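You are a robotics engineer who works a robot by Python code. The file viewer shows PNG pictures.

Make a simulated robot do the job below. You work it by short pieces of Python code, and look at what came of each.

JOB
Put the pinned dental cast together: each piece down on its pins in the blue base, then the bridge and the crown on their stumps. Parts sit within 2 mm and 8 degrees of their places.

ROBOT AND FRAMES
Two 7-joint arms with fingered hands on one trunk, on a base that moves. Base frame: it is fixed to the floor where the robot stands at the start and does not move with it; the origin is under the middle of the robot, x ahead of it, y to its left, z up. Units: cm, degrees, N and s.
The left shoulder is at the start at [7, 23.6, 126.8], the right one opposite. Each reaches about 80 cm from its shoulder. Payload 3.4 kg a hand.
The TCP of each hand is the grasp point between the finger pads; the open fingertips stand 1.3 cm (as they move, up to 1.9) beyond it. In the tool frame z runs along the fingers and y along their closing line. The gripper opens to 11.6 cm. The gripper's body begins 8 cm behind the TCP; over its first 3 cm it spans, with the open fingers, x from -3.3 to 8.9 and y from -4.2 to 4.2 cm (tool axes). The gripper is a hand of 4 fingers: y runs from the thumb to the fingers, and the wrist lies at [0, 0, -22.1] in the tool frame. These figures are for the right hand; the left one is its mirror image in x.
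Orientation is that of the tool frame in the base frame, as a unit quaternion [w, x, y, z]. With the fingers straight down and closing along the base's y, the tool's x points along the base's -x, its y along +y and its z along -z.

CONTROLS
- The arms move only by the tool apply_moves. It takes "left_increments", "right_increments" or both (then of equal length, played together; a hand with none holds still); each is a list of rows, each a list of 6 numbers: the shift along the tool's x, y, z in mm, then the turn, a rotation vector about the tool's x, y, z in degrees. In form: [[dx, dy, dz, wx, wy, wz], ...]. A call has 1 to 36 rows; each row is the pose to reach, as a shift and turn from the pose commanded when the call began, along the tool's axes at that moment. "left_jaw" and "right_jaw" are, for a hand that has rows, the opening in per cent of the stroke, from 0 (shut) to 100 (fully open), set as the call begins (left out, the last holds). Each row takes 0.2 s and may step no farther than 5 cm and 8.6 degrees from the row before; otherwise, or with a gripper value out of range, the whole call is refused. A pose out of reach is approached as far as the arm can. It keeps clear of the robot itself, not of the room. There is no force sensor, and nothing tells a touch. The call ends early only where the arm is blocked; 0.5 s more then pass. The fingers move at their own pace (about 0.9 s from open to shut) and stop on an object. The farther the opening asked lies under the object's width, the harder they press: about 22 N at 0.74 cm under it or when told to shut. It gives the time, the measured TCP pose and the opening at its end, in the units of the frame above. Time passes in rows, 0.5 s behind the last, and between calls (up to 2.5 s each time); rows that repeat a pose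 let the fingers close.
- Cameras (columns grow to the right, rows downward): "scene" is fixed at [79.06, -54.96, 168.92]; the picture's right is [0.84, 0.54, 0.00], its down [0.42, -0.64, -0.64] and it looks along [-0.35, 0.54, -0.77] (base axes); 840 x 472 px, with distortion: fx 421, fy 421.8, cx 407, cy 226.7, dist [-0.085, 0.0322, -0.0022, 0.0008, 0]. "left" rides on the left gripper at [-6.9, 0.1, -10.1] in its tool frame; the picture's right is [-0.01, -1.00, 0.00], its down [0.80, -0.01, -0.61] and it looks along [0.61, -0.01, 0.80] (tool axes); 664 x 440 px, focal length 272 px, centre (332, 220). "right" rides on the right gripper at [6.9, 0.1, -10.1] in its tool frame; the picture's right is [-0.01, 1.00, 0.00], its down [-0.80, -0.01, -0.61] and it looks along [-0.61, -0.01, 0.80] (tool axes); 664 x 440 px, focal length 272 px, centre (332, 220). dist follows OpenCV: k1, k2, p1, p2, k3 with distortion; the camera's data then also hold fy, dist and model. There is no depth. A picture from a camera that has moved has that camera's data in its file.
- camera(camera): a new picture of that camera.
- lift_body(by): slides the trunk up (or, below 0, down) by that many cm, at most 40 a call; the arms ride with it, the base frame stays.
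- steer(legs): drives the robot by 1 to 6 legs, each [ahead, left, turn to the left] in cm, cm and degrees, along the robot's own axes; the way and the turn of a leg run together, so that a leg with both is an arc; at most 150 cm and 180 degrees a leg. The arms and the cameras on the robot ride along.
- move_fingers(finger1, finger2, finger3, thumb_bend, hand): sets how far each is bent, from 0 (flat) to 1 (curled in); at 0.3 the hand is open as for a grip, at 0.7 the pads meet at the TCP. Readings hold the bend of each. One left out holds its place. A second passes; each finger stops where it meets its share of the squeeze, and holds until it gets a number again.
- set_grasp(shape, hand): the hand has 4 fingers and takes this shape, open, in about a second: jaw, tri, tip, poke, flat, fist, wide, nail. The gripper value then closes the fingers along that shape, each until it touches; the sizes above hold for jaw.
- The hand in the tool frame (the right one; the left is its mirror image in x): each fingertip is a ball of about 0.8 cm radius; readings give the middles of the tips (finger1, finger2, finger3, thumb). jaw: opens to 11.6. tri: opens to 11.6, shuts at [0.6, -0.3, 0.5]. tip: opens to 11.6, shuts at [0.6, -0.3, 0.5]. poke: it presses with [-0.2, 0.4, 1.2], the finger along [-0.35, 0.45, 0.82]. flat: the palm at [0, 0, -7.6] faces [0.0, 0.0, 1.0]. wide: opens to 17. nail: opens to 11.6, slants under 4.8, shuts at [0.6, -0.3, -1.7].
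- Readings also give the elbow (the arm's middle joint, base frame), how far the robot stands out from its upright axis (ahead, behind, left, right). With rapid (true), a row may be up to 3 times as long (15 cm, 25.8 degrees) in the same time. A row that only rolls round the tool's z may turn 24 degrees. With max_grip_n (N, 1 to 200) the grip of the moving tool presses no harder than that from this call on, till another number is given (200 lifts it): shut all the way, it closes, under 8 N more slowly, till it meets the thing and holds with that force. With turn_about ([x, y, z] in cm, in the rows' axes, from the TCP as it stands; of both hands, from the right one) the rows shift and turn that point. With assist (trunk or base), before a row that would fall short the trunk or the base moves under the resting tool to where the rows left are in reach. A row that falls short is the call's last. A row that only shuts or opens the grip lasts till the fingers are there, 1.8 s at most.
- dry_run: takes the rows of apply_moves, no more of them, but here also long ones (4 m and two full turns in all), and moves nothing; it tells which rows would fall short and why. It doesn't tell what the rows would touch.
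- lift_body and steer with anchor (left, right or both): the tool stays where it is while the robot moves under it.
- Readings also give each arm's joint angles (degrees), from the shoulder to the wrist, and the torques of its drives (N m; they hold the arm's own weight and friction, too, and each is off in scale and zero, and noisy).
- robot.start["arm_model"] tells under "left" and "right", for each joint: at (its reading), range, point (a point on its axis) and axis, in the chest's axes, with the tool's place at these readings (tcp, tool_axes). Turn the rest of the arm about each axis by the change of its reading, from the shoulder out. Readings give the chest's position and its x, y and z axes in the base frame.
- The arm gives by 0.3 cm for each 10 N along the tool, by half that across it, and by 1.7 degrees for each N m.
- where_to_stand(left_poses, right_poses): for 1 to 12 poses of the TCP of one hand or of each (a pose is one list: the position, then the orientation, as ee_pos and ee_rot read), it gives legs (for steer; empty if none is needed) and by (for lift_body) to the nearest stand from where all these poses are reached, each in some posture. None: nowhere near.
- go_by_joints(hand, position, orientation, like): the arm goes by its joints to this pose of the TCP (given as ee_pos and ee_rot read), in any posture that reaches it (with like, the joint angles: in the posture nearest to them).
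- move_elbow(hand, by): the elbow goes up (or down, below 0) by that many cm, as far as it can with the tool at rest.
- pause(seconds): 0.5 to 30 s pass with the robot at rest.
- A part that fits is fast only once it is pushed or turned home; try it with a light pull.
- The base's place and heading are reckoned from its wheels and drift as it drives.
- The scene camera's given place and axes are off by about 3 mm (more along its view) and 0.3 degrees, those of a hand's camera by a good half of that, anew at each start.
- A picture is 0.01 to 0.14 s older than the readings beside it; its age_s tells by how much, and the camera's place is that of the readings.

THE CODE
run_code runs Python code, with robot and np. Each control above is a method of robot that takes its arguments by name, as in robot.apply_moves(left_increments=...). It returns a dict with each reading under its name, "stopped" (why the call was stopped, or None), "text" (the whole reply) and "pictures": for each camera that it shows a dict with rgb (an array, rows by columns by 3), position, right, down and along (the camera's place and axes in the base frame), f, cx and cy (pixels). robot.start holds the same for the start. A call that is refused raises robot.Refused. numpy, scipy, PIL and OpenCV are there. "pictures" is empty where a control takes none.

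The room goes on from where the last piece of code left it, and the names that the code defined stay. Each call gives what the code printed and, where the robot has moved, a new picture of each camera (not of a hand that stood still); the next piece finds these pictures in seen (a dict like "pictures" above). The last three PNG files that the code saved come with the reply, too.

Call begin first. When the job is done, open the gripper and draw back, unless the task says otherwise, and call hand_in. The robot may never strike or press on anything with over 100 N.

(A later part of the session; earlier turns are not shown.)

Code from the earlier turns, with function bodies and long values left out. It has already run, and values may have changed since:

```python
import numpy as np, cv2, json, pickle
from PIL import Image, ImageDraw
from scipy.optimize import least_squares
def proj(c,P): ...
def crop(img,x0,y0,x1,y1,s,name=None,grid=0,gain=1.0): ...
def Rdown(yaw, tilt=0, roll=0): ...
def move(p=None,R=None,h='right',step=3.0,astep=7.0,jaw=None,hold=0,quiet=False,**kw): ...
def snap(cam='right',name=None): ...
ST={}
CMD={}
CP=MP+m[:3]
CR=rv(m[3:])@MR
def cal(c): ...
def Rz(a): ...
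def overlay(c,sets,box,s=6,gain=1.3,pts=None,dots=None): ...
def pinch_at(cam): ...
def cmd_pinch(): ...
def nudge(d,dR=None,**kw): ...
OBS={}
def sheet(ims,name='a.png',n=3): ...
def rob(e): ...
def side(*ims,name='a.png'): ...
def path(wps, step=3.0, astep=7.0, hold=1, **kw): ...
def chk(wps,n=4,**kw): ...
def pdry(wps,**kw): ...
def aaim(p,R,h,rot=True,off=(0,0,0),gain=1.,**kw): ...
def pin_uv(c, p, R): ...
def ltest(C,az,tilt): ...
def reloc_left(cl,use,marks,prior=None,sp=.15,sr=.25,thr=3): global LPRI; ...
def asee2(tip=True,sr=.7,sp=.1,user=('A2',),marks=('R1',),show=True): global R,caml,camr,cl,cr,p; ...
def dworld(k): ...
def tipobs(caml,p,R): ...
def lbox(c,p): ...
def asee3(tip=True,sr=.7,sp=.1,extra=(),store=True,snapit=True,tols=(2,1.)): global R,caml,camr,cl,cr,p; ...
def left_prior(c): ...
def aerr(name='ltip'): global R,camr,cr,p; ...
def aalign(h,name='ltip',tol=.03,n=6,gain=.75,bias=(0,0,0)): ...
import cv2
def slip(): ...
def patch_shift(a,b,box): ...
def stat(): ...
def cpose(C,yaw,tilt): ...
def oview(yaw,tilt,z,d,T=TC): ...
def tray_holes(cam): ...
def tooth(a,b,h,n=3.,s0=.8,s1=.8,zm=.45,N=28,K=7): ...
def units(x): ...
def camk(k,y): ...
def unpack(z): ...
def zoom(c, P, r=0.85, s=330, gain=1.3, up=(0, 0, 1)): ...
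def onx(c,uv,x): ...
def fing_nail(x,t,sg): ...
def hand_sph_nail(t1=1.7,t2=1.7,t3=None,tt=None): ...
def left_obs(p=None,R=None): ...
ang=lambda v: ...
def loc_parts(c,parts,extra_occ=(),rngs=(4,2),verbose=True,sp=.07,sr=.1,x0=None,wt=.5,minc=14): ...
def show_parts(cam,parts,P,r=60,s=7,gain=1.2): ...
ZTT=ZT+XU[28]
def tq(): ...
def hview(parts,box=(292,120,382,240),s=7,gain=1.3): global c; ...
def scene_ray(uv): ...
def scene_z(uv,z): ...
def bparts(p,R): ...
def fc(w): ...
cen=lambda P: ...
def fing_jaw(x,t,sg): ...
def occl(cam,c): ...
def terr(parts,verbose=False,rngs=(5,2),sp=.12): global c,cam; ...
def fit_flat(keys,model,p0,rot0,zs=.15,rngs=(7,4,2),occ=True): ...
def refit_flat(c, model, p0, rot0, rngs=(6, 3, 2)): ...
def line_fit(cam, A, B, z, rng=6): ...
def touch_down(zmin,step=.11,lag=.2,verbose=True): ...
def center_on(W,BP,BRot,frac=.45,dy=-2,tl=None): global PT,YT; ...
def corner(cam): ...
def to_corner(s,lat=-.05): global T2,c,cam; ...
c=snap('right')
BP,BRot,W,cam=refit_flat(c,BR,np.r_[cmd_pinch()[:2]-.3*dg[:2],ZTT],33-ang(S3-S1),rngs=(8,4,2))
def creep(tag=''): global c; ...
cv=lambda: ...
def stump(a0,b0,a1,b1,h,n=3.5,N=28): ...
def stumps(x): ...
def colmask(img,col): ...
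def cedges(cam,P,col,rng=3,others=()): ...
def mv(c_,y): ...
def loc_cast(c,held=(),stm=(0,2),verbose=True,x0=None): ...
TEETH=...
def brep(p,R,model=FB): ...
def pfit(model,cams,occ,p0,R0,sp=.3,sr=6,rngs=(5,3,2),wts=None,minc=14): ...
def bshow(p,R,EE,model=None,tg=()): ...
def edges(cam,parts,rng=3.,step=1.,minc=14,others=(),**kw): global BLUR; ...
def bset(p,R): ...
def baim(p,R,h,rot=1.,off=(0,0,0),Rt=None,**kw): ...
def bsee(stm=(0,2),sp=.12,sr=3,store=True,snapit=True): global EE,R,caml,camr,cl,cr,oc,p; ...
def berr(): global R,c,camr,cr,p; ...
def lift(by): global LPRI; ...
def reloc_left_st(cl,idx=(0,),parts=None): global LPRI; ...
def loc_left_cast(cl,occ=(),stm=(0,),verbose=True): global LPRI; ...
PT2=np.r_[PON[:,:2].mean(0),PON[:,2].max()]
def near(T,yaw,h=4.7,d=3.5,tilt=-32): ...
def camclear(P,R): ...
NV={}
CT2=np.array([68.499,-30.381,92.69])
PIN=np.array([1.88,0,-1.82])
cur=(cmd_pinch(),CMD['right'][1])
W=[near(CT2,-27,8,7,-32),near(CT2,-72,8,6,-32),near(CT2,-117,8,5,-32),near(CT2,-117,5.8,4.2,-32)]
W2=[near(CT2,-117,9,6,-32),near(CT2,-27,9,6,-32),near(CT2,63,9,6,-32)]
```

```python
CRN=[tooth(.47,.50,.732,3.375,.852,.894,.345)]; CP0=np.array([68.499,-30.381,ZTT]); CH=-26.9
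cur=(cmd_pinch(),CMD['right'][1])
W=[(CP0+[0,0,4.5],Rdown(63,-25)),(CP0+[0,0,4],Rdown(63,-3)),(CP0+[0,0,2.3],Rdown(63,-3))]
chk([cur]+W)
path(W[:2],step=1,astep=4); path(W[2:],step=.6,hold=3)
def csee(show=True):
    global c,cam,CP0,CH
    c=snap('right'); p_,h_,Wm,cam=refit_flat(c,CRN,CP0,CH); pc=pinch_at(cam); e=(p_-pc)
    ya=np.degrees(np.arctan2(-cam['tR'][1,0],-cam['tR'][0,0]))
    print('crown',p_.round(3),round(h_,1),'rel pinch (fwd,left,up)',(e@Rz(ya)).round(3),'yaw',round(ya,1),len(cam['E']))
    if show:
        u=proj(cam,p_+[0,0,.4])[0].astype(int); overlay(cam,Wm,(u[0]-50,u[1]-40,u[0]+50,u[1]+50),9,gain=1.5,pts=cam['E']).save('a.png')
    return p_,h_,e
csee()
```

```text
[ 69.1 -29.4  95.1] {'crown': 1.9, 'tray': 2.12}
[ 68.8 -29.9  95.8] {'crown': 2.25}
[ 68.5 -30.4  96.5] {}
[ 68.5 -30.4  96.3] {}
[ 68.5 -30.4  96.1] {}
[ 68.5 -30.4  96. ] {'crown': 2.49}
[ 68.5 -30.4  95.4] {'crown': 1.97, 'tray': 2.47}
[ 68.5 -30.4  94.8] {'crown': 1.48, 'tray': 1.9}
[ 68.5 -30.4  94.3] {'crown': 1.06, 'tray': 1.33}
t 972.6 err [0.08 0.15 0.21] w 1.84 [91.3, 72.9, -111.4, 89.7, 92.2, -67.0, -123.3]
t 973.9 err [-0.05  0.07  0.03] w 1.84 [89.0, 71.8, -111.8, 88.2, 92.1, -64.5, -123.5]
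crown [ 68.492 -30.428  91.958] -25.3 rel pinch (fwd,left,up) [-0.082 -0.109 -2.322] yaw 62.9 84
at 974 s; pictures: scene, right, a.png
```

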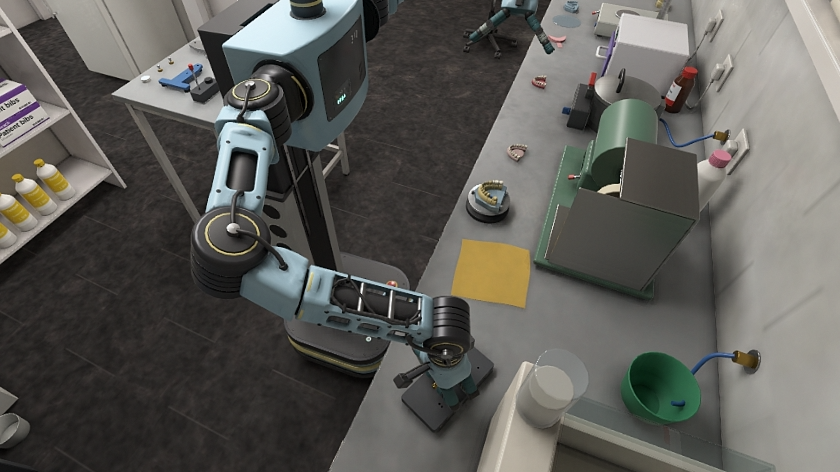

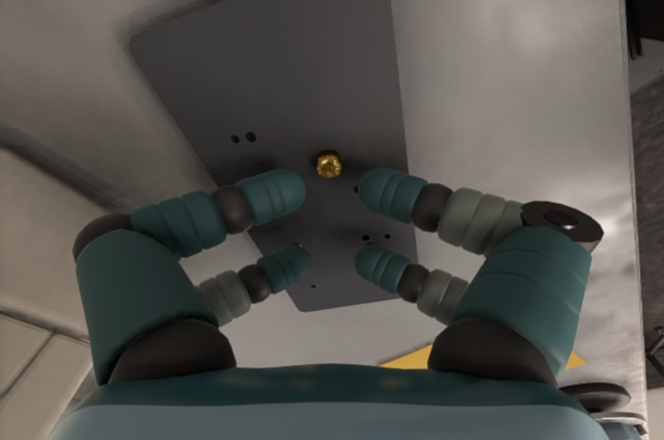

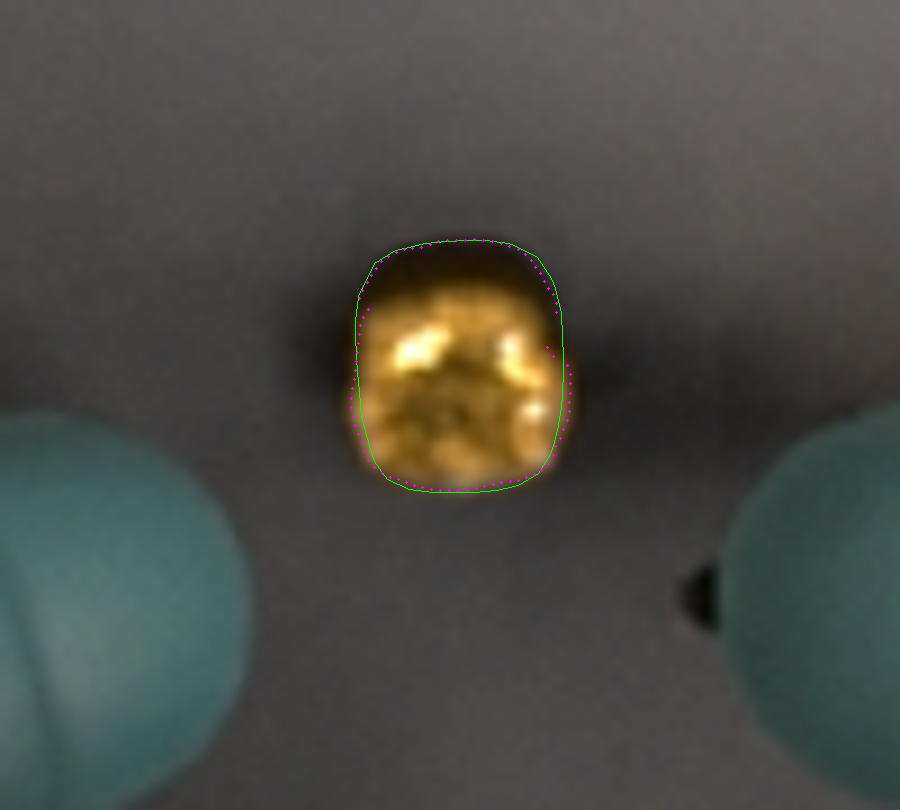

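```python
def ccen(zt,gain=1.,lat=.05):
    p_,h_,e=csee(False); ya=np.degrees(np.arctan2(-cam['tR'][1,0],-cam['tR'][0,0]))
    d=e-Rz(ya)@[0,lat,0]; d[:2]*=gain; d[2]=e[2]+zt; nudge(d,step=.3,hold=3,quiet=True)
ccen(1.55); ccen(1.35,.6); csee()
print(touch_down(ZTT+.85)); csee()
```

```text
crown [ 68.501 -30.433  91.958] -20.5 rel pinch (fwd,left,up) [-0.082 -0.119 -2.322] yaw 62.9 84
crown [ 68.459 -30.444  91.958] -41.7 rel pinch (fwd,left,up) [ 0.053  0.061 -1.61 ] yaw 62.9 88
crown [ 68.58  -30.381  91.958] -45.9 rel pinch (fwd,left,up) [ 0.046  0.046 -1.307] yaw 62.9 87
  cmd 93.12 read 93.22 [-1.76 -1.7 ] [ 8.52 -0.2   5.82 -0.06]
  cmd 93.01 read 93.16 [-1.76 -1.7 ] [ 8.42 -0.16  5.44 -0.05]
  cmd 92.9 read 93.07 [-1.76 -1.81] [ 7.89 -0.21  5.1  -0.67]
  cmd 92.79 read 93.06 [-1.8  -1.81] [ 7.82 -0.02  4.77 -0.55]
93.05526754551416
crown [ 68.542 -30.36   91.958] -20.1 rel pinch (fwd,left,up) [ 0.045 -0.01  -1.098] yaw 62.9 87
at 979 s; pictures: scene, right, a.png
```

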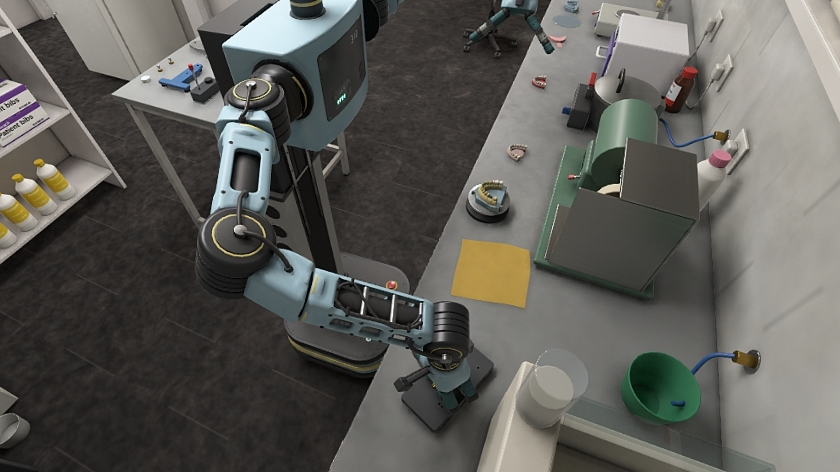

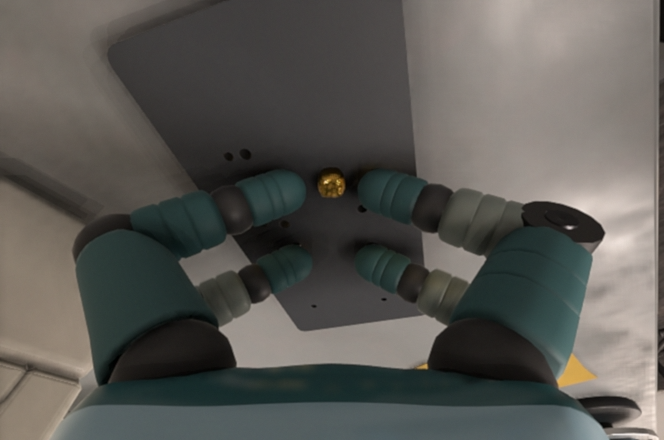

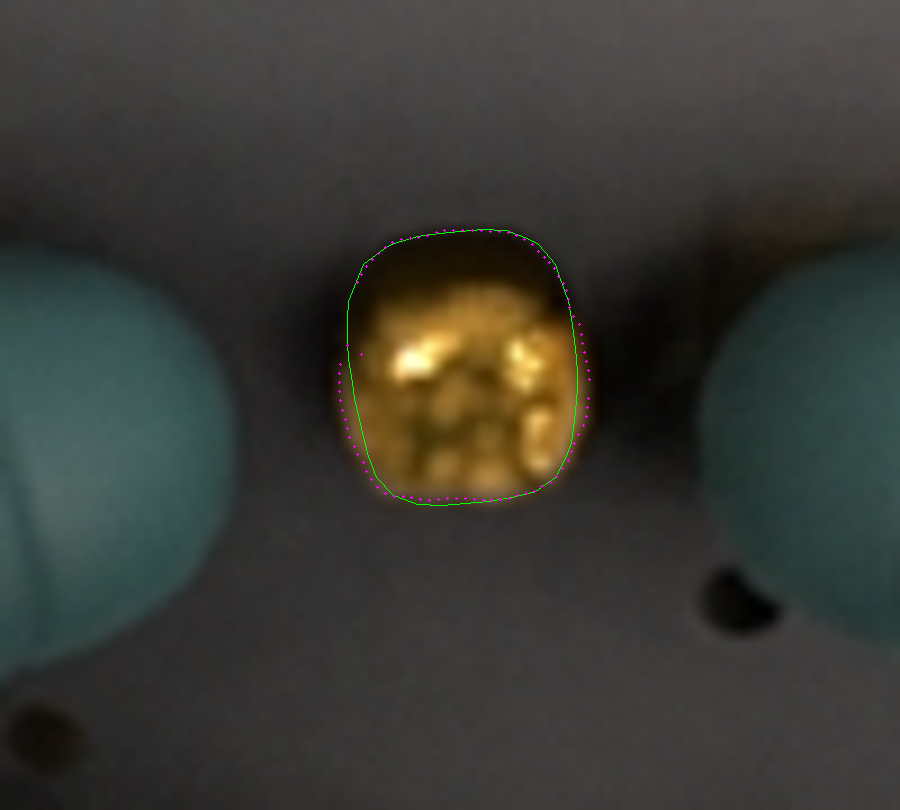

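```python
G={'open63':c}
nudge([0,0,.12],step=.12,hold=2,quiet=True)
move(jaw=0,hold=7,max_grip_n=5); move(hold=3,quiet=True); G['shut63']=c=snap('right'); print(ST['right_grip_width'],c['right_tips'].tolist(),pinch_at(cal(c)).round(2))
move(jaw=16,hold=7); G['after63']=c=snap('right')
side(*[crop(G[k]['rgb'],297,160,367,220,7,gain=1.5) for k in('open63','shut63','after63')],name='a.png')
```

```text
right t 981.6 at [ 69.43 -28.67  91.36] err [-0.09  0.07  0.17] rot err [-0.02 -0.11 -0.01] w 0.14
0.14 [[1.86, 0.98, -1.7], [-1.93, 0.75, -1.91], [-1.89, -0.56, -1.81], [1.9, -0.81, -1.71]] [ 68.53 -30.42  93.09]
right t 985.1 at [ 69.42 -28.67  91.33] err [-0.1   0.07  0.14] rot err [-0.02 -0.11 -0.01] w 1.87
at 985 s; pictures: scene, a.png
```

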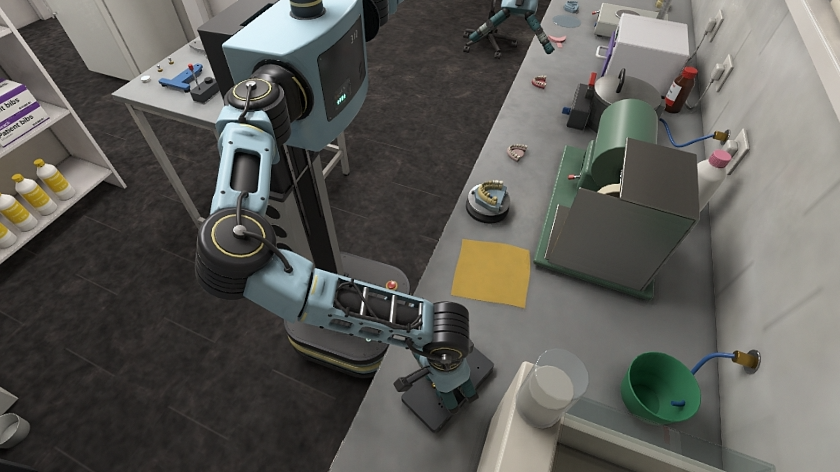

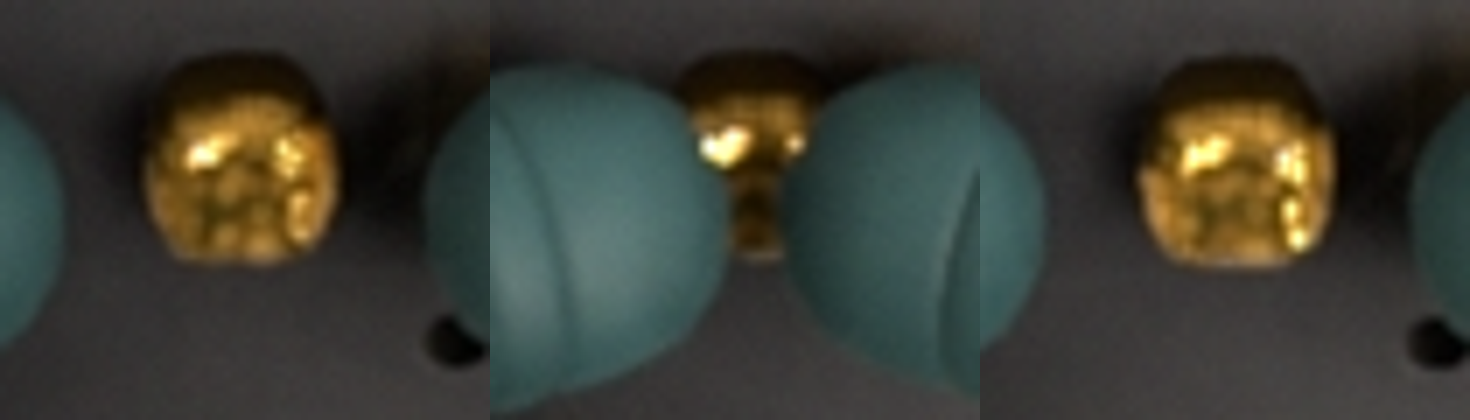

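```python
CH=-27; p_,h_,e=csee(False); CP0=p_.copy()
W=[(CP0+[0,0,3.2],Rdown(63,-3)),(CP0+[0,0,3.2],Rdown(18,-3)),(CP0+[0,0,3.2],Rdown(-27,-3)),(CP0+[0,0,2.2],Rdown(-27,-3))]
chk(W,n=3)
path(W[:1],step=.5); path(W[1:3],step=1,astep=6); path(W[3:],step=.5,hold=3)
ccen(1.55); ccen(1.35,.6); csee(False)
print(touch_down(ZTT+.85)); csee(); G['open-27']=c
```

```text
crown [ 68.477 -30.319  91.958] -41.0 rel pinch (fwd,left,up) [ 0.077  0.08  -1.104] yaw 62.9 92
[ 68.5 -30.3  95.2] {'crown': 1.71, 'tray': 2.23}
[ 68.5 -30.3  95.2] {'crown': 1.7, 'tray': 2.23}
[ 68.5 -30.3  95.2] {'crown': 1.71, 'tray': 2.23}
[ 68.5 -30.3  95.2] {'crown': 1.73, 'tray': 2.23}
[ 68.5 -30.3  94.7] {'crown': 1.3, 'tray': 1.73}
[ 68.5 -30.3  94.2] {'crown': 0.94, 'tray': 1.23}
t 986.6 err [0.02 0.03 0.  ] w 1.94 [89.1, 72.4, -110.4, 88.9, 91.8, -65.9, -123.4]
t 990.3 err [0.05 0.04 0.07] w 1.94 [88.1, 72.3, -109.8, 86.6, 88.0, -66.7, -34.1]
t 991.3 err [-0.1   0.02  0.  ] w 1.94 [86.8, 71.6, -110.0, 85.5, 88.0, -65.2, -34.4]
crown [ 68.42  -30.344  91.958] -24.8 rel pinch (fwd,left,up) [ 0.012 -0.016 -2.282] yaw -26.9 83
crown [ 68.404 -30.367  91.958] -22.1 rel pinch (fwd,left,up) [ 0.107  0.107 -1.505] yaw -26.9 89
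crown [ 68.357 -30.405  91.958] -20.7 rel pinch (fwd,left,up) [ 0.099  0.002 -1.33 ] yaw -27.0 88
  cmd 93.16 read 93.2 [-1.77 -1.93] [ 8.55  0.19  5.56 -0.47]
  cmd 93.05 read 93.17 [-1.77 -1.93] [ 8.72  0.25  5.62 -0.37]
  cmd 92.94 read 93.0 [-1.77 -1.93] [ 8.33  0.6   5.28 -0.54]
  cmd 92.83 read 92.94 [-1.77 -1.82] [ 7.28  0.66  4.86 -0.62]
  cmd 92.72 read 92.93 [-1.77 -1.82] [ 6.86 -0.16  4.2  -0.3 ]
92.92623873529475
crown [ 68.431 -30.406  91.958] -21.4 rel pinch (fwd,left,up) [ 0.05  -0.021 -0.969] yaw -26.9 93
at 998 s; pictures: scene, right, a.png
```

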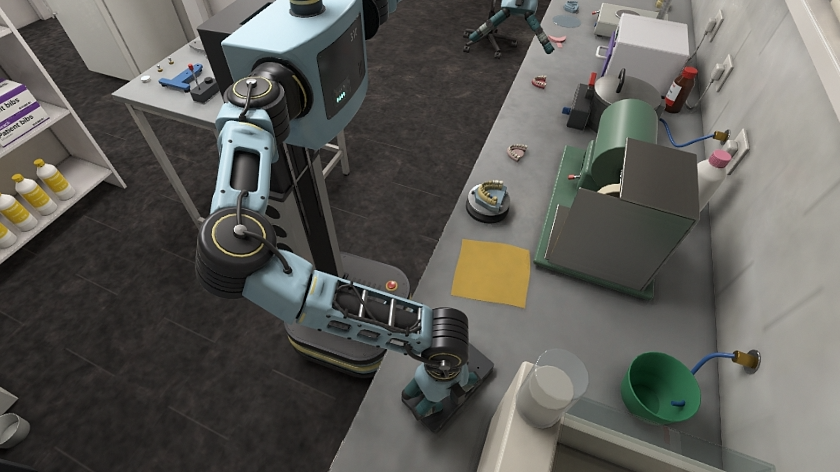

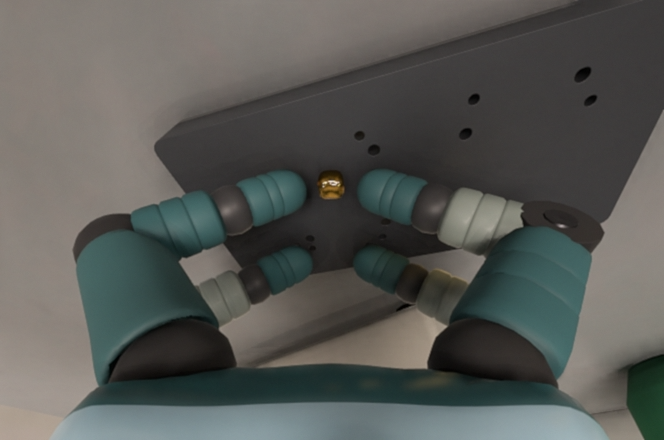

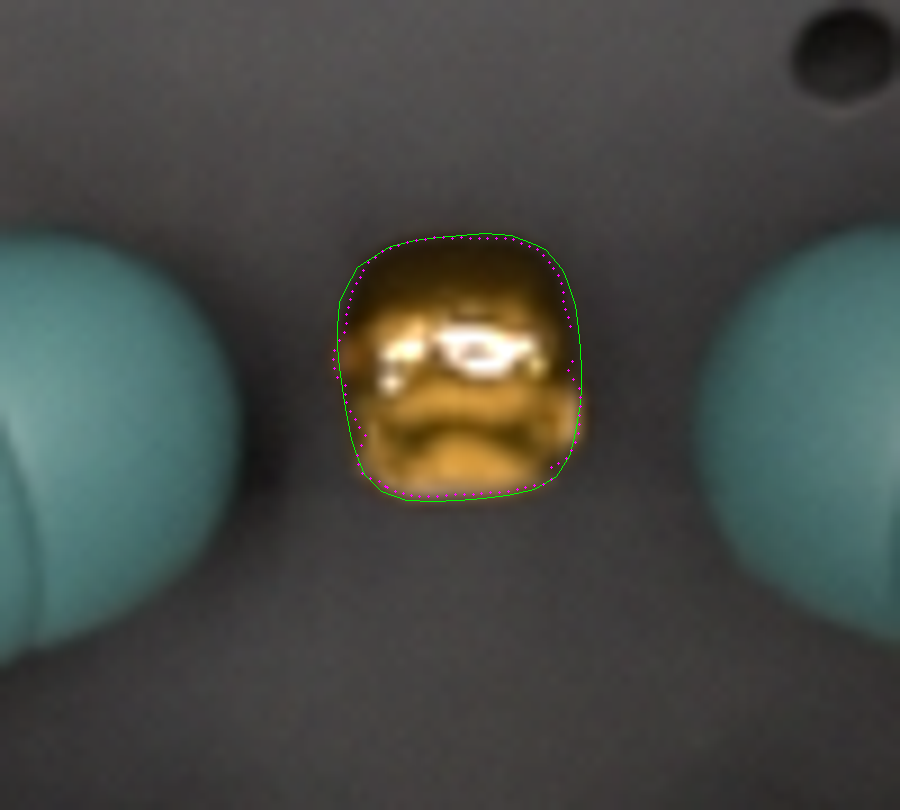

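```python
nudge([0,0,.2],step=.12,hold=2,quiet=True); G['open-27']=snap('right')
move(jaw=0,hold=7,max_grip_n=5); move(hold=3,quiet=True); G['shut-27']=c=snap('right'); print(ST['right_grip_width'],c['right_tips'].tolist(),pinch_at(cal(c)).round(2))
move(jaw=16,hold=7); G['after-27']=c=snap('right')
sheet([np.array(crop(G[k+y]['rgb'],297,160,367,220,7,gain=1.5)) for y in('63','-27') for k in('open','shut','after')],'a.png',3)
```

```text
right t 1000.4 at [ 70.02 -31.28  91.27] err [-0.27 -0.    0.07] rot err [-0.06  0.19  0.15] w 0.21
0.21 [[1.89, 1.03, -1.74], [-1.85, 0.68, -1.9], [-1.83, -0.57, -1.96], [1.92, -0.82, -1.79]] [ 68.34 -30.36  93.02]
right t 1003.7 at [ 70.03 -31.28  91.26] err [-0.26 -0.    0.06] rot err [-0.18  0.21  0.14] w 1.89
at 1004 s; pictures: scene, a.png
```

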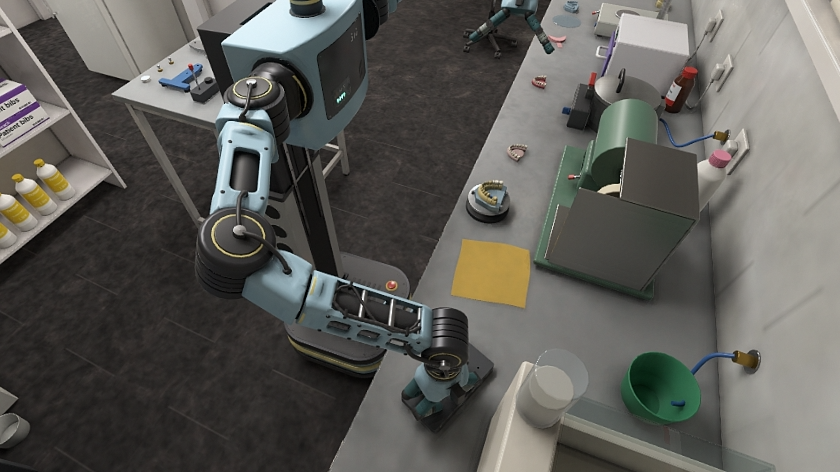

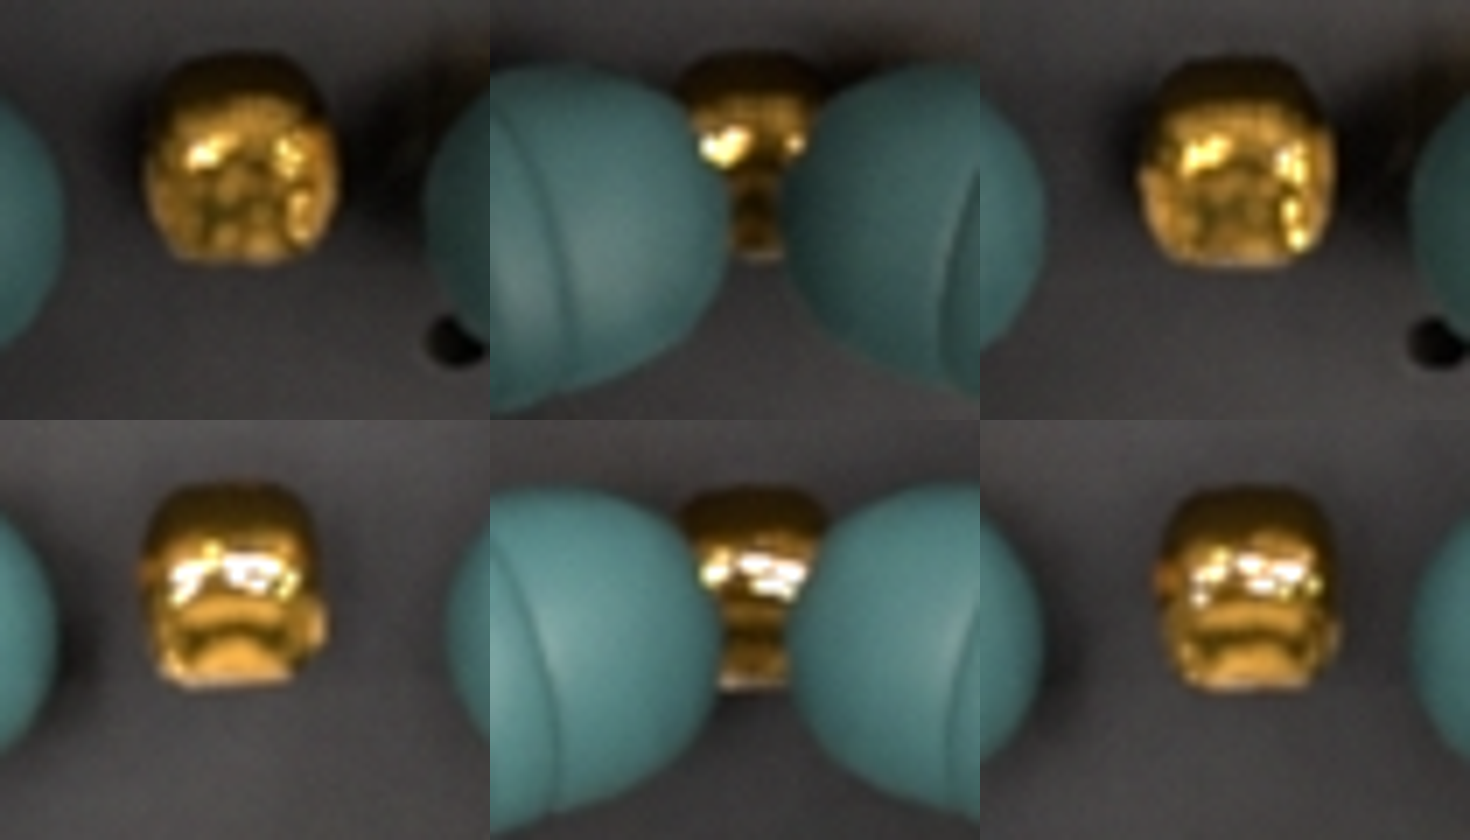

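```python
from scipy.ndimage import map_coordinates
def fgap(rgb):
    L=(rgb/255.)**2.2; f=L[...,1]+L[...,2]-2*L[...,0]*0.0; f=L[...,2]   # blue: pads bright, gold dark
    def ball(x0,sg):
        P=[]
        for v in range(181,200):
            pr=f[v,x0:x0+sg*16:sg]   # from gap centre outward
            hi=pr[10:14].mean(); lo=pr[:2].min(); g=np.diff(pr[:13]); i=int(g.argmax()); i=min(max(i,1),len(g)-2)
            s_=.5*(g[i-1]-g[i+1])/(g[i-1]-2*g[i]+g[i+1]+1e-9); P.append((x0+sg*(i+.5+s_),v))
        P=np.array(P); s=least_squares(lambda w:rob((np.hypot(P[:,0]-w[0]-sg*23,P[:,1]-w[1])-23)/.3),[x0+sg*4,190.]); return s.x
    a=ball(335,-1); b=ball(335,1); return round(b[0]-a[0],2),a.round(1),b.round(1)
for k in('shut63','shut-27'): print(k,fgap(G[k]['rgb']))
GA=[]
def gauge(tag,zs):
    ims=[]
    for z in zs:
        ccen(z,.6); c0=snap('right'); move(jaw=0,hold=8,max_grip_n=4,quiet=True); c1=snap('right'); h=pinch_at(cal(c1))[2]-ZTT
        print('  ',tag,'h',round(h,2),'gap',fgap(c1['rgb']),'w',ST['right_grip_width']); GA.append((tag,h,c0,c1)); ims.append(np.array(crop(c1['rgb'],302,155,367,215,5,gain=1.5)))
        move(jaw=14,hold=6,quiet=True)
    sheet(ims,'a.png',len(ims))
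gauge(-27,(1.2,1.35,1.5))
```

```text
shut63 (np.float64(12.76), array([330.6, 191.2]), array([343.3, 189. ]))
shut-27 (np.float64(10.16), array([328.9, 189. ]), array([339. , 185.5]))
crown [ 68.472 -30.268  91.958] -22.7 rel pinch (fwd,left,up) [ 0.07   0.138 -1.05 ] yaw -26.9 90
   -27 h 1.15 gap (np.float64(6.19), array([331.2, 193.4]), array([337.4, 190.2])) w 0.11
crown [ 68.473 -30.302  91.958] -22.5 rel pinch (fwd,left,up) [-0.018  0.068 -1.154] yaw -26.9 92
   -27 h 1.29 gap (np.float64(5.53), array([331. , 192.2]), array([336.5, 187. ])) w 0.0
crown [ 68.387 -30.198  91.958] -25.9 rel pinch (fwd,left,up) [-0.099  0.079 -1.247] yaw -27.0 88
   -27 h 1.55 gap (np.float64(7.58), array([330.5, 196.5]), array([338. , 187.6])) w 0.0
at 1021 s; pictures: scene, right, a.png
```

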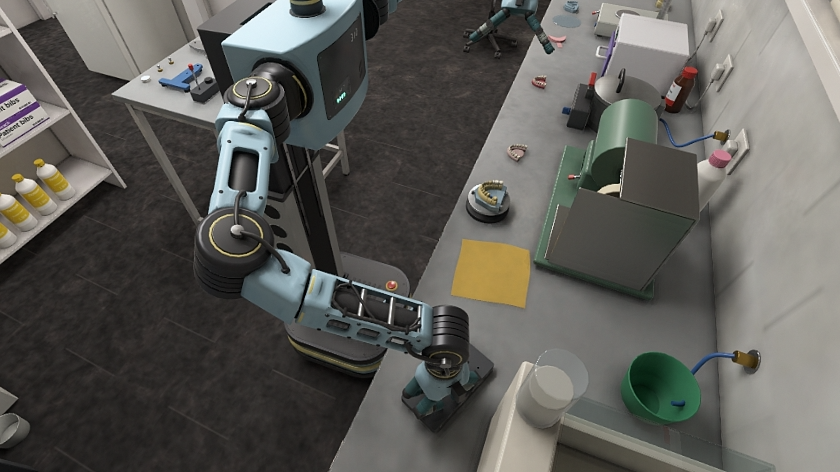

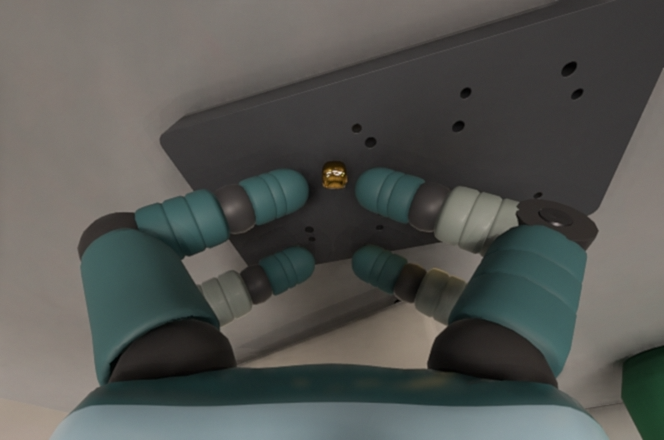

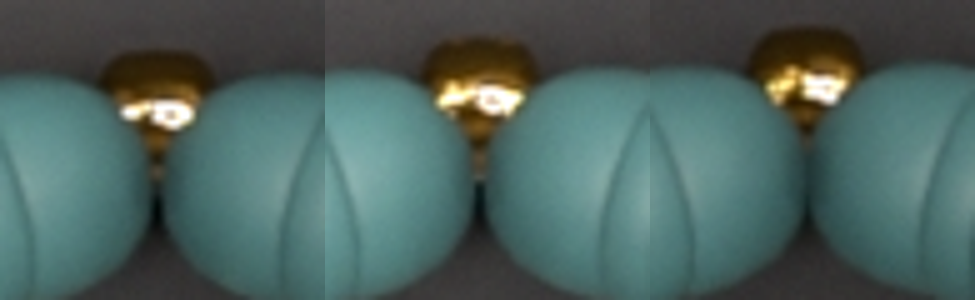

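```python
nudge([0,0,1.5],step=.5,hold=1,quiet=True)
def zf(c,P,r=.8,s=480):
    d=P-c['position']; D=np.linalg.norm(d); d/=D; rt=np.cross(d,(0,0,1)); rt/=np.linalg.norm(rt); dn=np.cross(d,rt)
    g=np.linspace(-r,r,s); Q=P+g[None,:,None]*rt+g[:,None,None]*dn; uv=proj(c,Q.reshape(-1,3)).reshape(s,s,2).astype(np.float32)
    return cv2.remap(c['rgb'].astype(np.float32),uv[...,0],uv[...,1],cv2.INTER_CUBIC)
ims=[]
for k in('c63','c-27','c-117','c63lo','c-27lo','c-117lo'):
    z=zf(cal(NV[k]),CT2-[0,0,.3]); bg=np.median(z[100:300,:60]); im=np.clip(z/bg*130,0,255).astype(np.uint8).copy()
    im=Image.fromarray(im); dr=ImageDraw.Draw(im)
    for x in range(0,480,30): dr.line([(x,0),(x,8)],fill=(255,0,0))
    ims.append(np.array(im))
sheet(ims,'a.png',3)
for i,T in enumerate(TEETH):
    m=T[:,:2].mean(0); u,s_,vt=np.linalg.svd(T[:,:2]-m,full_matrices=False); print(i,m.round(2),[(np.ptp((T[:,:2]-m)@v)/2).round(3) for v in vt],np.degrees(np.arctan2(vt[0,1],vt[0,0])).round(1),T[:,2].min().round(2),T[:,2].max().round(2))
```

```text
0 [55.66 18.13] [np.float64(0.449), np.float64(0.329)] -50.0 96.47 97.27
1 [56.92 13.95] [np.float64(0.479), np.float64(0.369)] 75.0 96.47 97.27
2 [58.94 13.76] [np.float64(0.519), np.float64(0.479)] 93.0 96.47 97.25
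at 1022 s; pictures: scene, right, a.png
```

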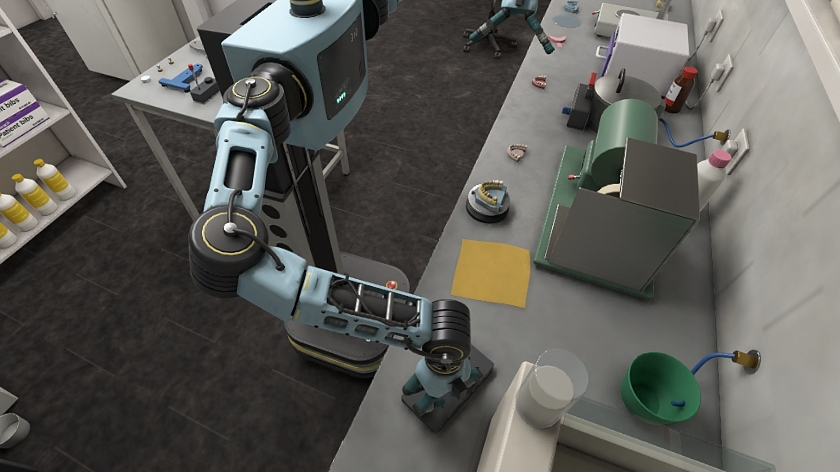

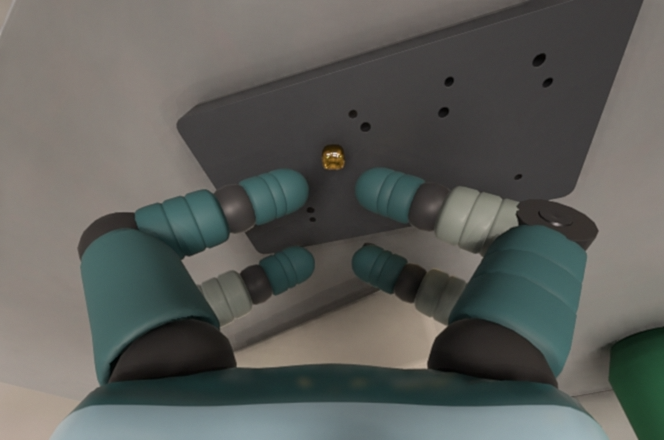

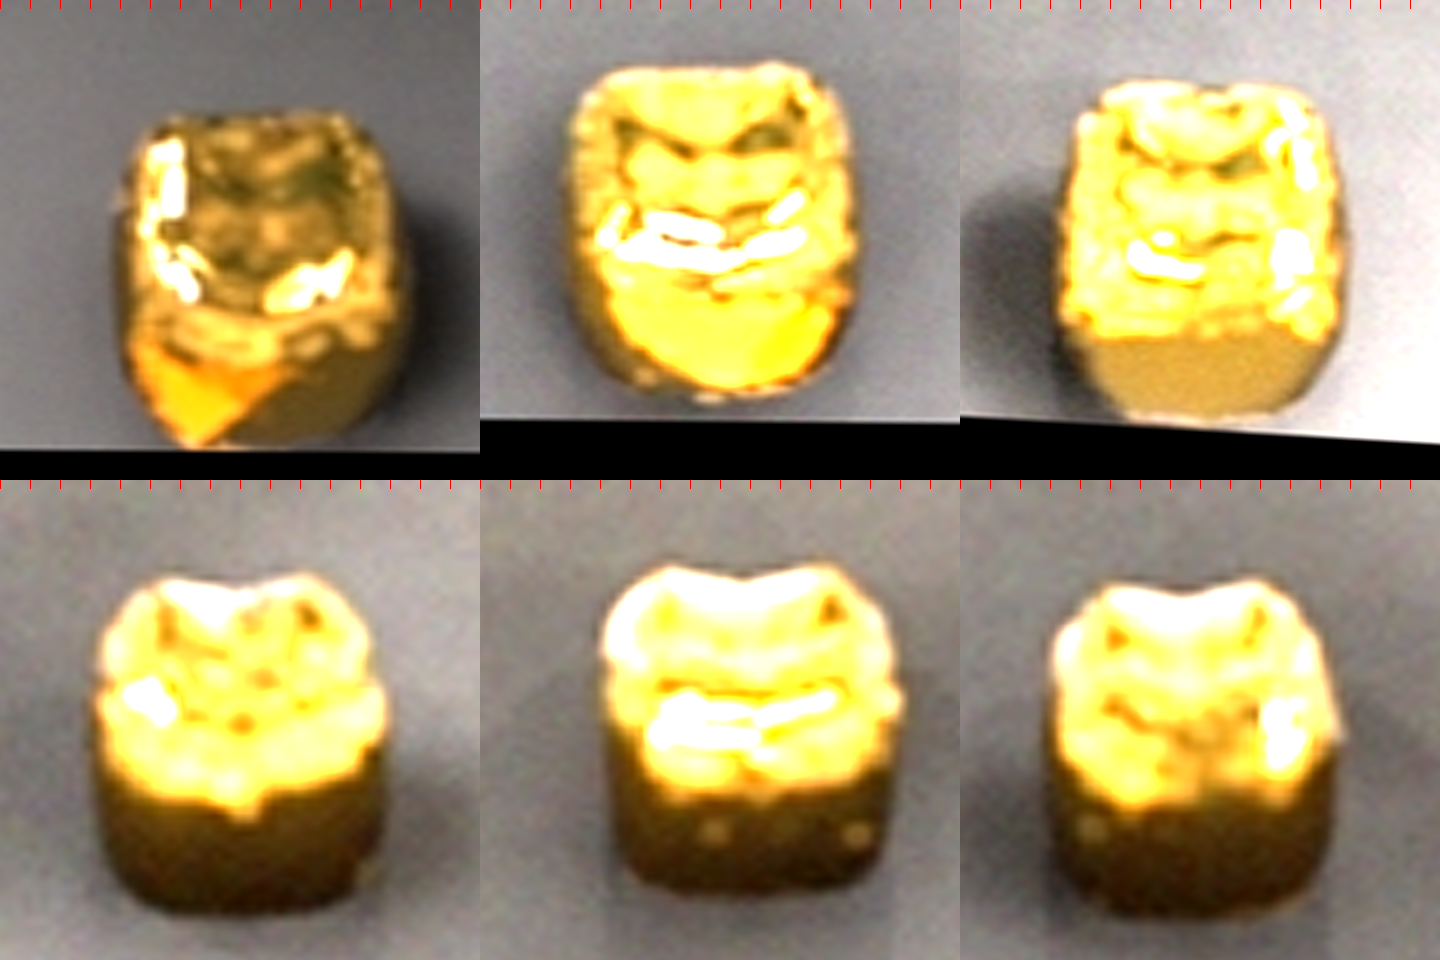

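```python
from scipy.ndimage import gaussian_filter, binary_fill_holes, label as cclabel
def outline(z,seed=(240,260)):
    # z: zoomed float picture; mask by colour, then refine on the outermost edge along rays
    L=(np.clip(z,0,255)/255.)**2.2; ch=(z[...,0]-z[...,2])/(z[...,0]+z[...,2]+8); m=gaussian_filter(ch,2)>.16
    m=binary_fill_holes(m); lb,n=cclabel(m); m=lb==lb[seed[1],seed[0]]; yy,xx=np.nonzero(m); c0=np.array([xx.mean(),yy.mean()])
    out=[]
    for a in np.radians(np.arange(0,360,2.)):
        d=np.array([np.cos(a),np.sin(a)]); r=np.arange(60,235,.5); P=c0+r[:,None]*d
        mm=map_coordinates(m.astype(float),[P[:,1],P[:,0]],order=1); r0=r[np.nonzero(mm>.5)[0].max()]
        pr=np.stack([map_coordinates(gaussian_filter(L[...,k],1.5),[P[:,1],P[:,0]],order=1) for k in range(3)],1); bg=pr[(r>r0+22)&(r<r0+34)].mean(0) if r0<200 else pr[-1]
        g=np.linalg.norm(np.gradient(pr,axis=0),axis=1); w=(r>r0-12)&(r<r0+16); i=np.nonzero(w)[0]; pk=[j for j in i if g[j]>=g[j-1] and g[j]>=g[j+1] and g[j]>.3*g[i].max()]
        if pk: out.append(c0+r[pk[-1]]*d)
    return np.array(out)
OL={}; ims=[]
for k in('c63','c-27','c-117','c63lo','c-27lo','c-117lo'):
    z=zf(cal(NV[k]),CT2-[0,0,.3]); OL[k]=outline(z); im=Image.fromarray(np.clip(z*1.6,0,255).astype(np.uint8)); dr=ImageDraw.Draw(im)
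    for q in OL[k]: dr.ellipse([q[0]-1,q[1]-1,q[0]+1,q[1]+1],fill=(0,255,255))
    ims.append(np.array(im))
sheet(ims,'a.png',3)
im=Image.new('RGB',(1500,820),'white'); dr=ImageDraw.Draw(im)
for j,ks in enumerate((('c63','c-27','c-117'),('c63lo','c-27lo','c-117lo'))):
    for k,col in zip(ks,('red','blue','orange')):
        Q=OL[k]; top=np.sort(Q[:,1])[:25].mean(); cx=(np.sort(Q[:,0])[:15].mean()+np.sort(Q[:,0])[-15:].mean())/2
        print(k,'W',round((np.sort(Q[:,0])[-15:].mean()-np.sort(Q[:,0])[:15].mean())/300,3),'H',round((np.sort(Q[:,1])[-12:].mean()-top)/300,3))
        for q in (Q-[cx,top])*2.2+[375+750*j,40]: dr.ellipse([q[0]-2,q[1]-2,q[0]+2,q[1]+2],fill=col)
im.save('b.png')
```

```text
c63 W 1.009 H 1.13
c-27 W 1.007 H 1.13
c-117 W 0.973 H 1.132
c63lo W 1.038 H 1.14
c-27lo W 1.013 H 1.036
c-117lo W 1.033 H 1.111
at 1022 s; pictures: a.png, b.png
```

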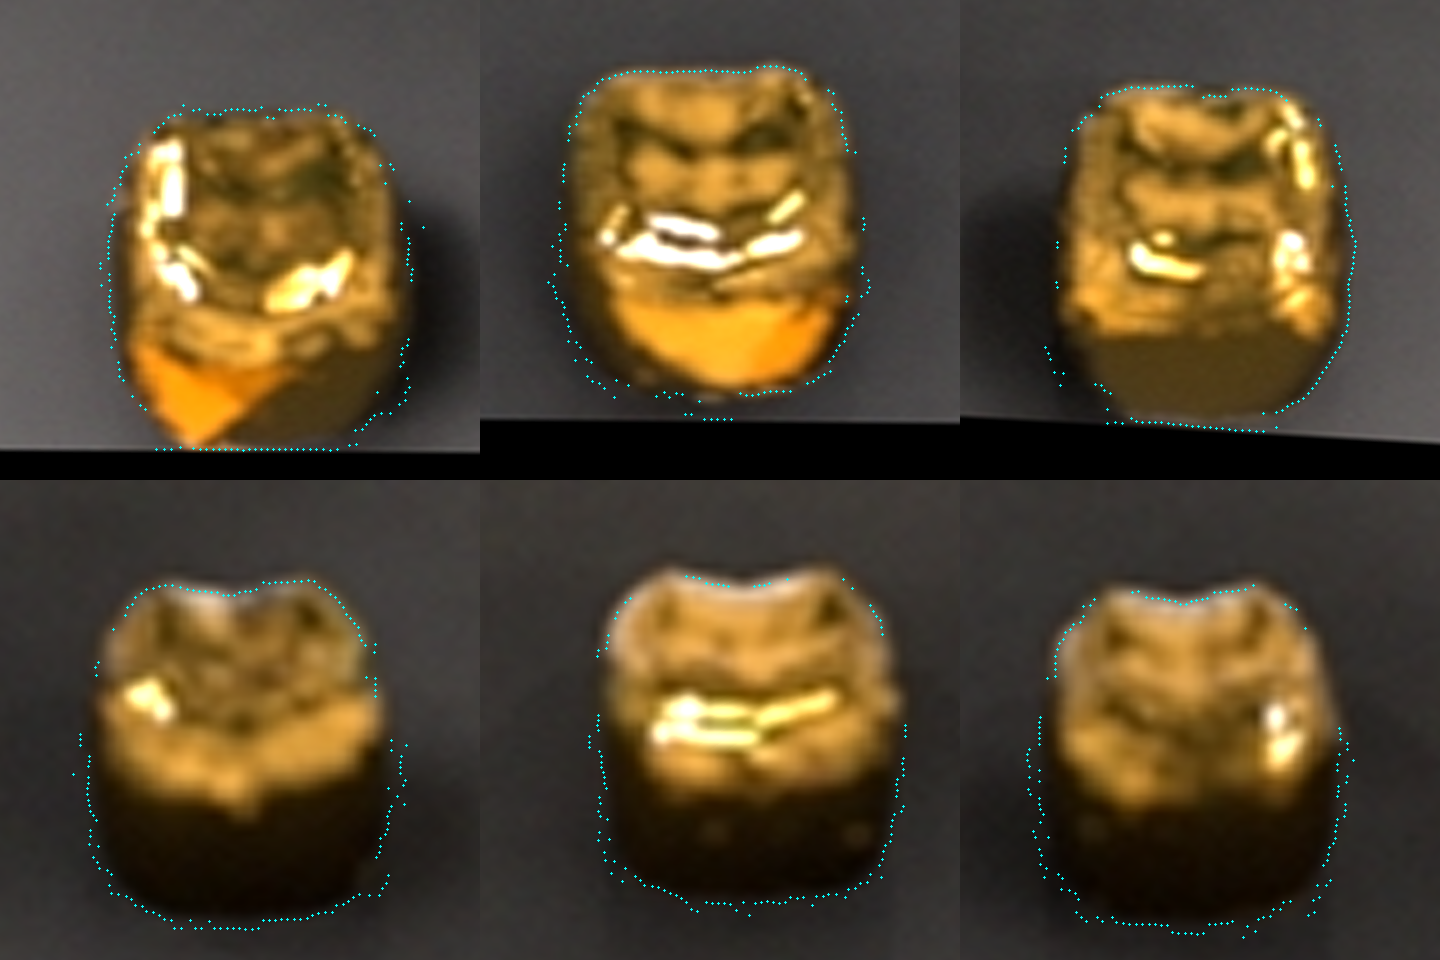

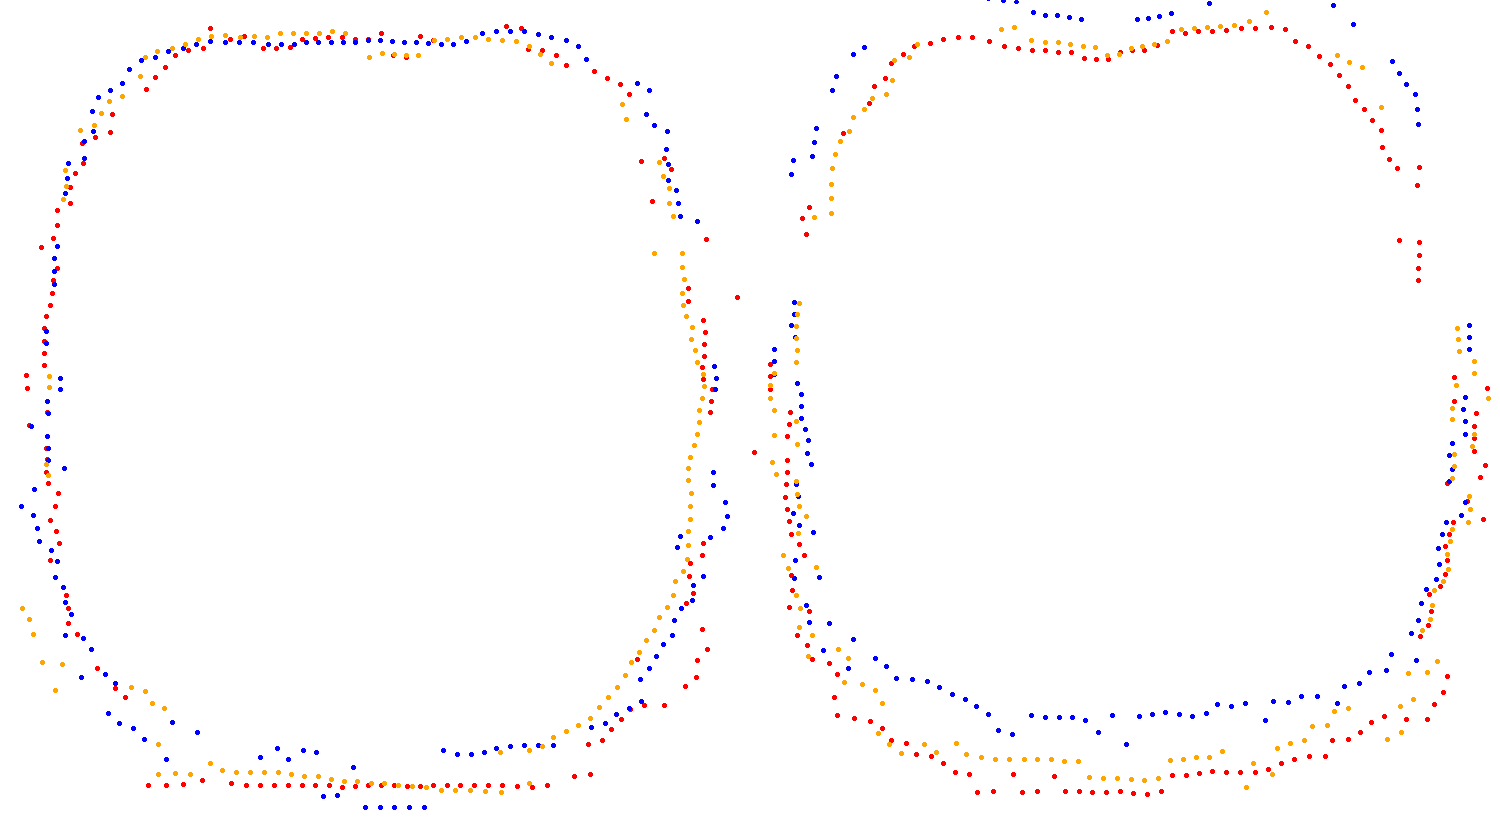

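```python
CH=-27; p_,h_,e=csee(False); CT2=np.r_[68.47,-30.31,92.69]
def camclear2(P,R):
    from scipy.spatial import cKDTree
    p=P-R@PIN; B=(np.array([[x,y,z] for x in np.linspace(-1.7,1.7,5) for y in np.linspace(-1.5,1.5,5) for z in np.linspace(-3,.3,5)])@CR.T+CP)@R.T+p
    return {k:round(float(cKDTree(v).query(B)[0].min()),1) for k,v in OBS.items() if cKDTree(v).query(B)[0].min()<3}
cur=(cmd_pinch(),CMD['right'][1])
W=[(CP0+[0,0,5],Rdown(-27,-25)),near(CT2,-27,5,5.3,-50),near(CT2,-27,2.6,5.3,-50)]
chk([cur]+W); print([camclear2(*w) for w in W]); pdry(W,step=1)
W2=[near(CT2,-27,6,5.3,-50),near(CT2,18,6,5.3,-50),near(CT2,63,6,5.3,-50),near(CT2,63,2.6,5.3,-50)]
chk(W2); print([camclear2(*w) for w in W2]); pdry(W[:2]+W2,step=3)
```

```text
crown [ 68.46  -30.174  91.958] -27.4 rel pinch (fwd,left,up) [ 0.012  0.07  -3.07 ] yaw -27.0 78
[ 68.5 -30.3  95.7] {'crown': 2.12}
[ 68.5 -30.3  96.3] {}
[ 68.5 -30.3  97. ] {}
[ 69.7 -31.   96.7] {}
[ 71.  -31.7  96.5] {}
[ 72.2 -32.3  96.2] {}
[ 72.2 -32.3  95.4] {'tray': 2.44}
[ 72.2 -32.3  94.6] {'tray': 1.64}
[ 72.2 -32.3  93.8] {'tray': 0.84}
[{}, {}, {'tray': 2.3}]
12 every row is in reach | right fingertips at the last pose, as now bent (base frame): [[72.9, -30.9, 93.7], [75.0, -32.0, 96.7], [73.5, -34.9, 96.7], [71.4, -33.8, 93.7]]
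[ 72.3 -31.3  97.2] {}
[ 72.5 -30.2  97.2] {}
[ 72.6 -29.1  97.2] {}
[ 71.9 -28.2  97.2] {}
[ 71.2 -27.4  97.2] {}
[ 70.5 -26.6  97.2] {}
[ 70.5 -26.6  96.1] {}
[ 70.5 -26.6  94.9] {'tray': 1.98}
[ 70.5 -26.6  93.8] {'tray': 0.84}
[{}, {}, {}, {'tray': 1.7}]
25 every row is in reach | right fingertips at the last pose, as now bent (base frame): [[69.0, -25.7, 93.7], [70.1, -23.6, 96.7], [72.9, -25.1, 96.7], [71.8, -27.2, 93.7]]
at 1022 s; pictures: scene
```

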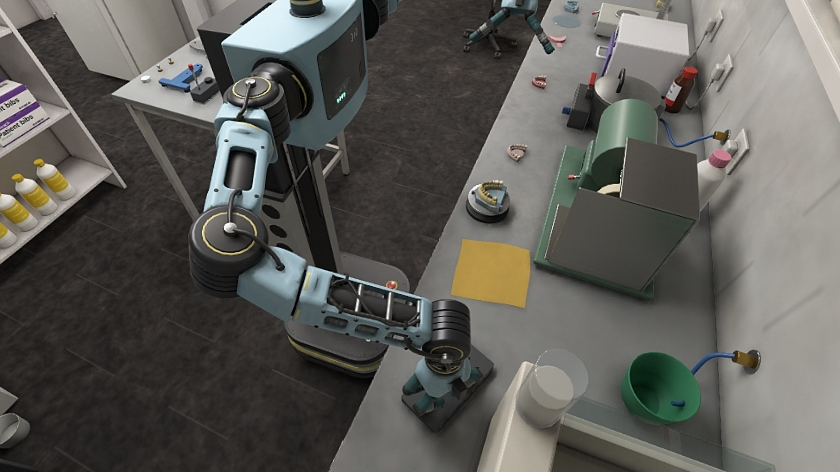

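```python
CT2=np.r_[68.46,-30.25,92.69]
path([W[0],near(CT2,-27,5,5.3,-50)],step=1,astep=4); path([near(CT2,-27,2.7,5.3,-50)],step=.6,hold=3); NV['c-27n']=snap('right')
path([near(CT2,-27,6,5.3,-50)],step=1); path([near(CT2,18,6,5.3,-50),near(CT2,63,6,5.3,-50)],step=1.5,astep=5); print(ST['right_elbow'])
path([near(CT2,63,2.7,5.3,-50)],step=.6,hold=3); NV['c63n']=snap('right')
sheet([zoom(cal(NV[k]),CT2-[0,0,.35],r=.8,s=720,gain=1.8) for k in('c-27n','c63n')],'a.png',2)
```

```text
t 1025.2 err [-0.13 -0.01  0.13] w 1.56 [81.0, 79.7, -112.3, 110.2, 18.9, -61.4, 14.6]
t 1026.6 err [-0.03  0.09  0.07] w 1.56 [78.5, 76.6, -114.2, 106.8, 15.9, -59.8, 19.1]
t 1027.9 err [-0.08  0.1  -0.  ] w 1.56 [81.4, 80.4, -111.6, 111.0, 19.6, -61.9, 13.4]
t 1032.4 err [-0.07  0.13  0.03] w 1.57 [57.9, 86.2, -82.9, 89.6, 144.8, -40.7, -172.6]
[36.8, -44.65, 124.58]
t 1034.3 err [-0.03 -0.05  0.07] w 1.57 [19.3, 80.4, -43.3, 85.8, 138.4, -42.0, -172.6]
at 1034 s; pictures: scene, right, a.png
```

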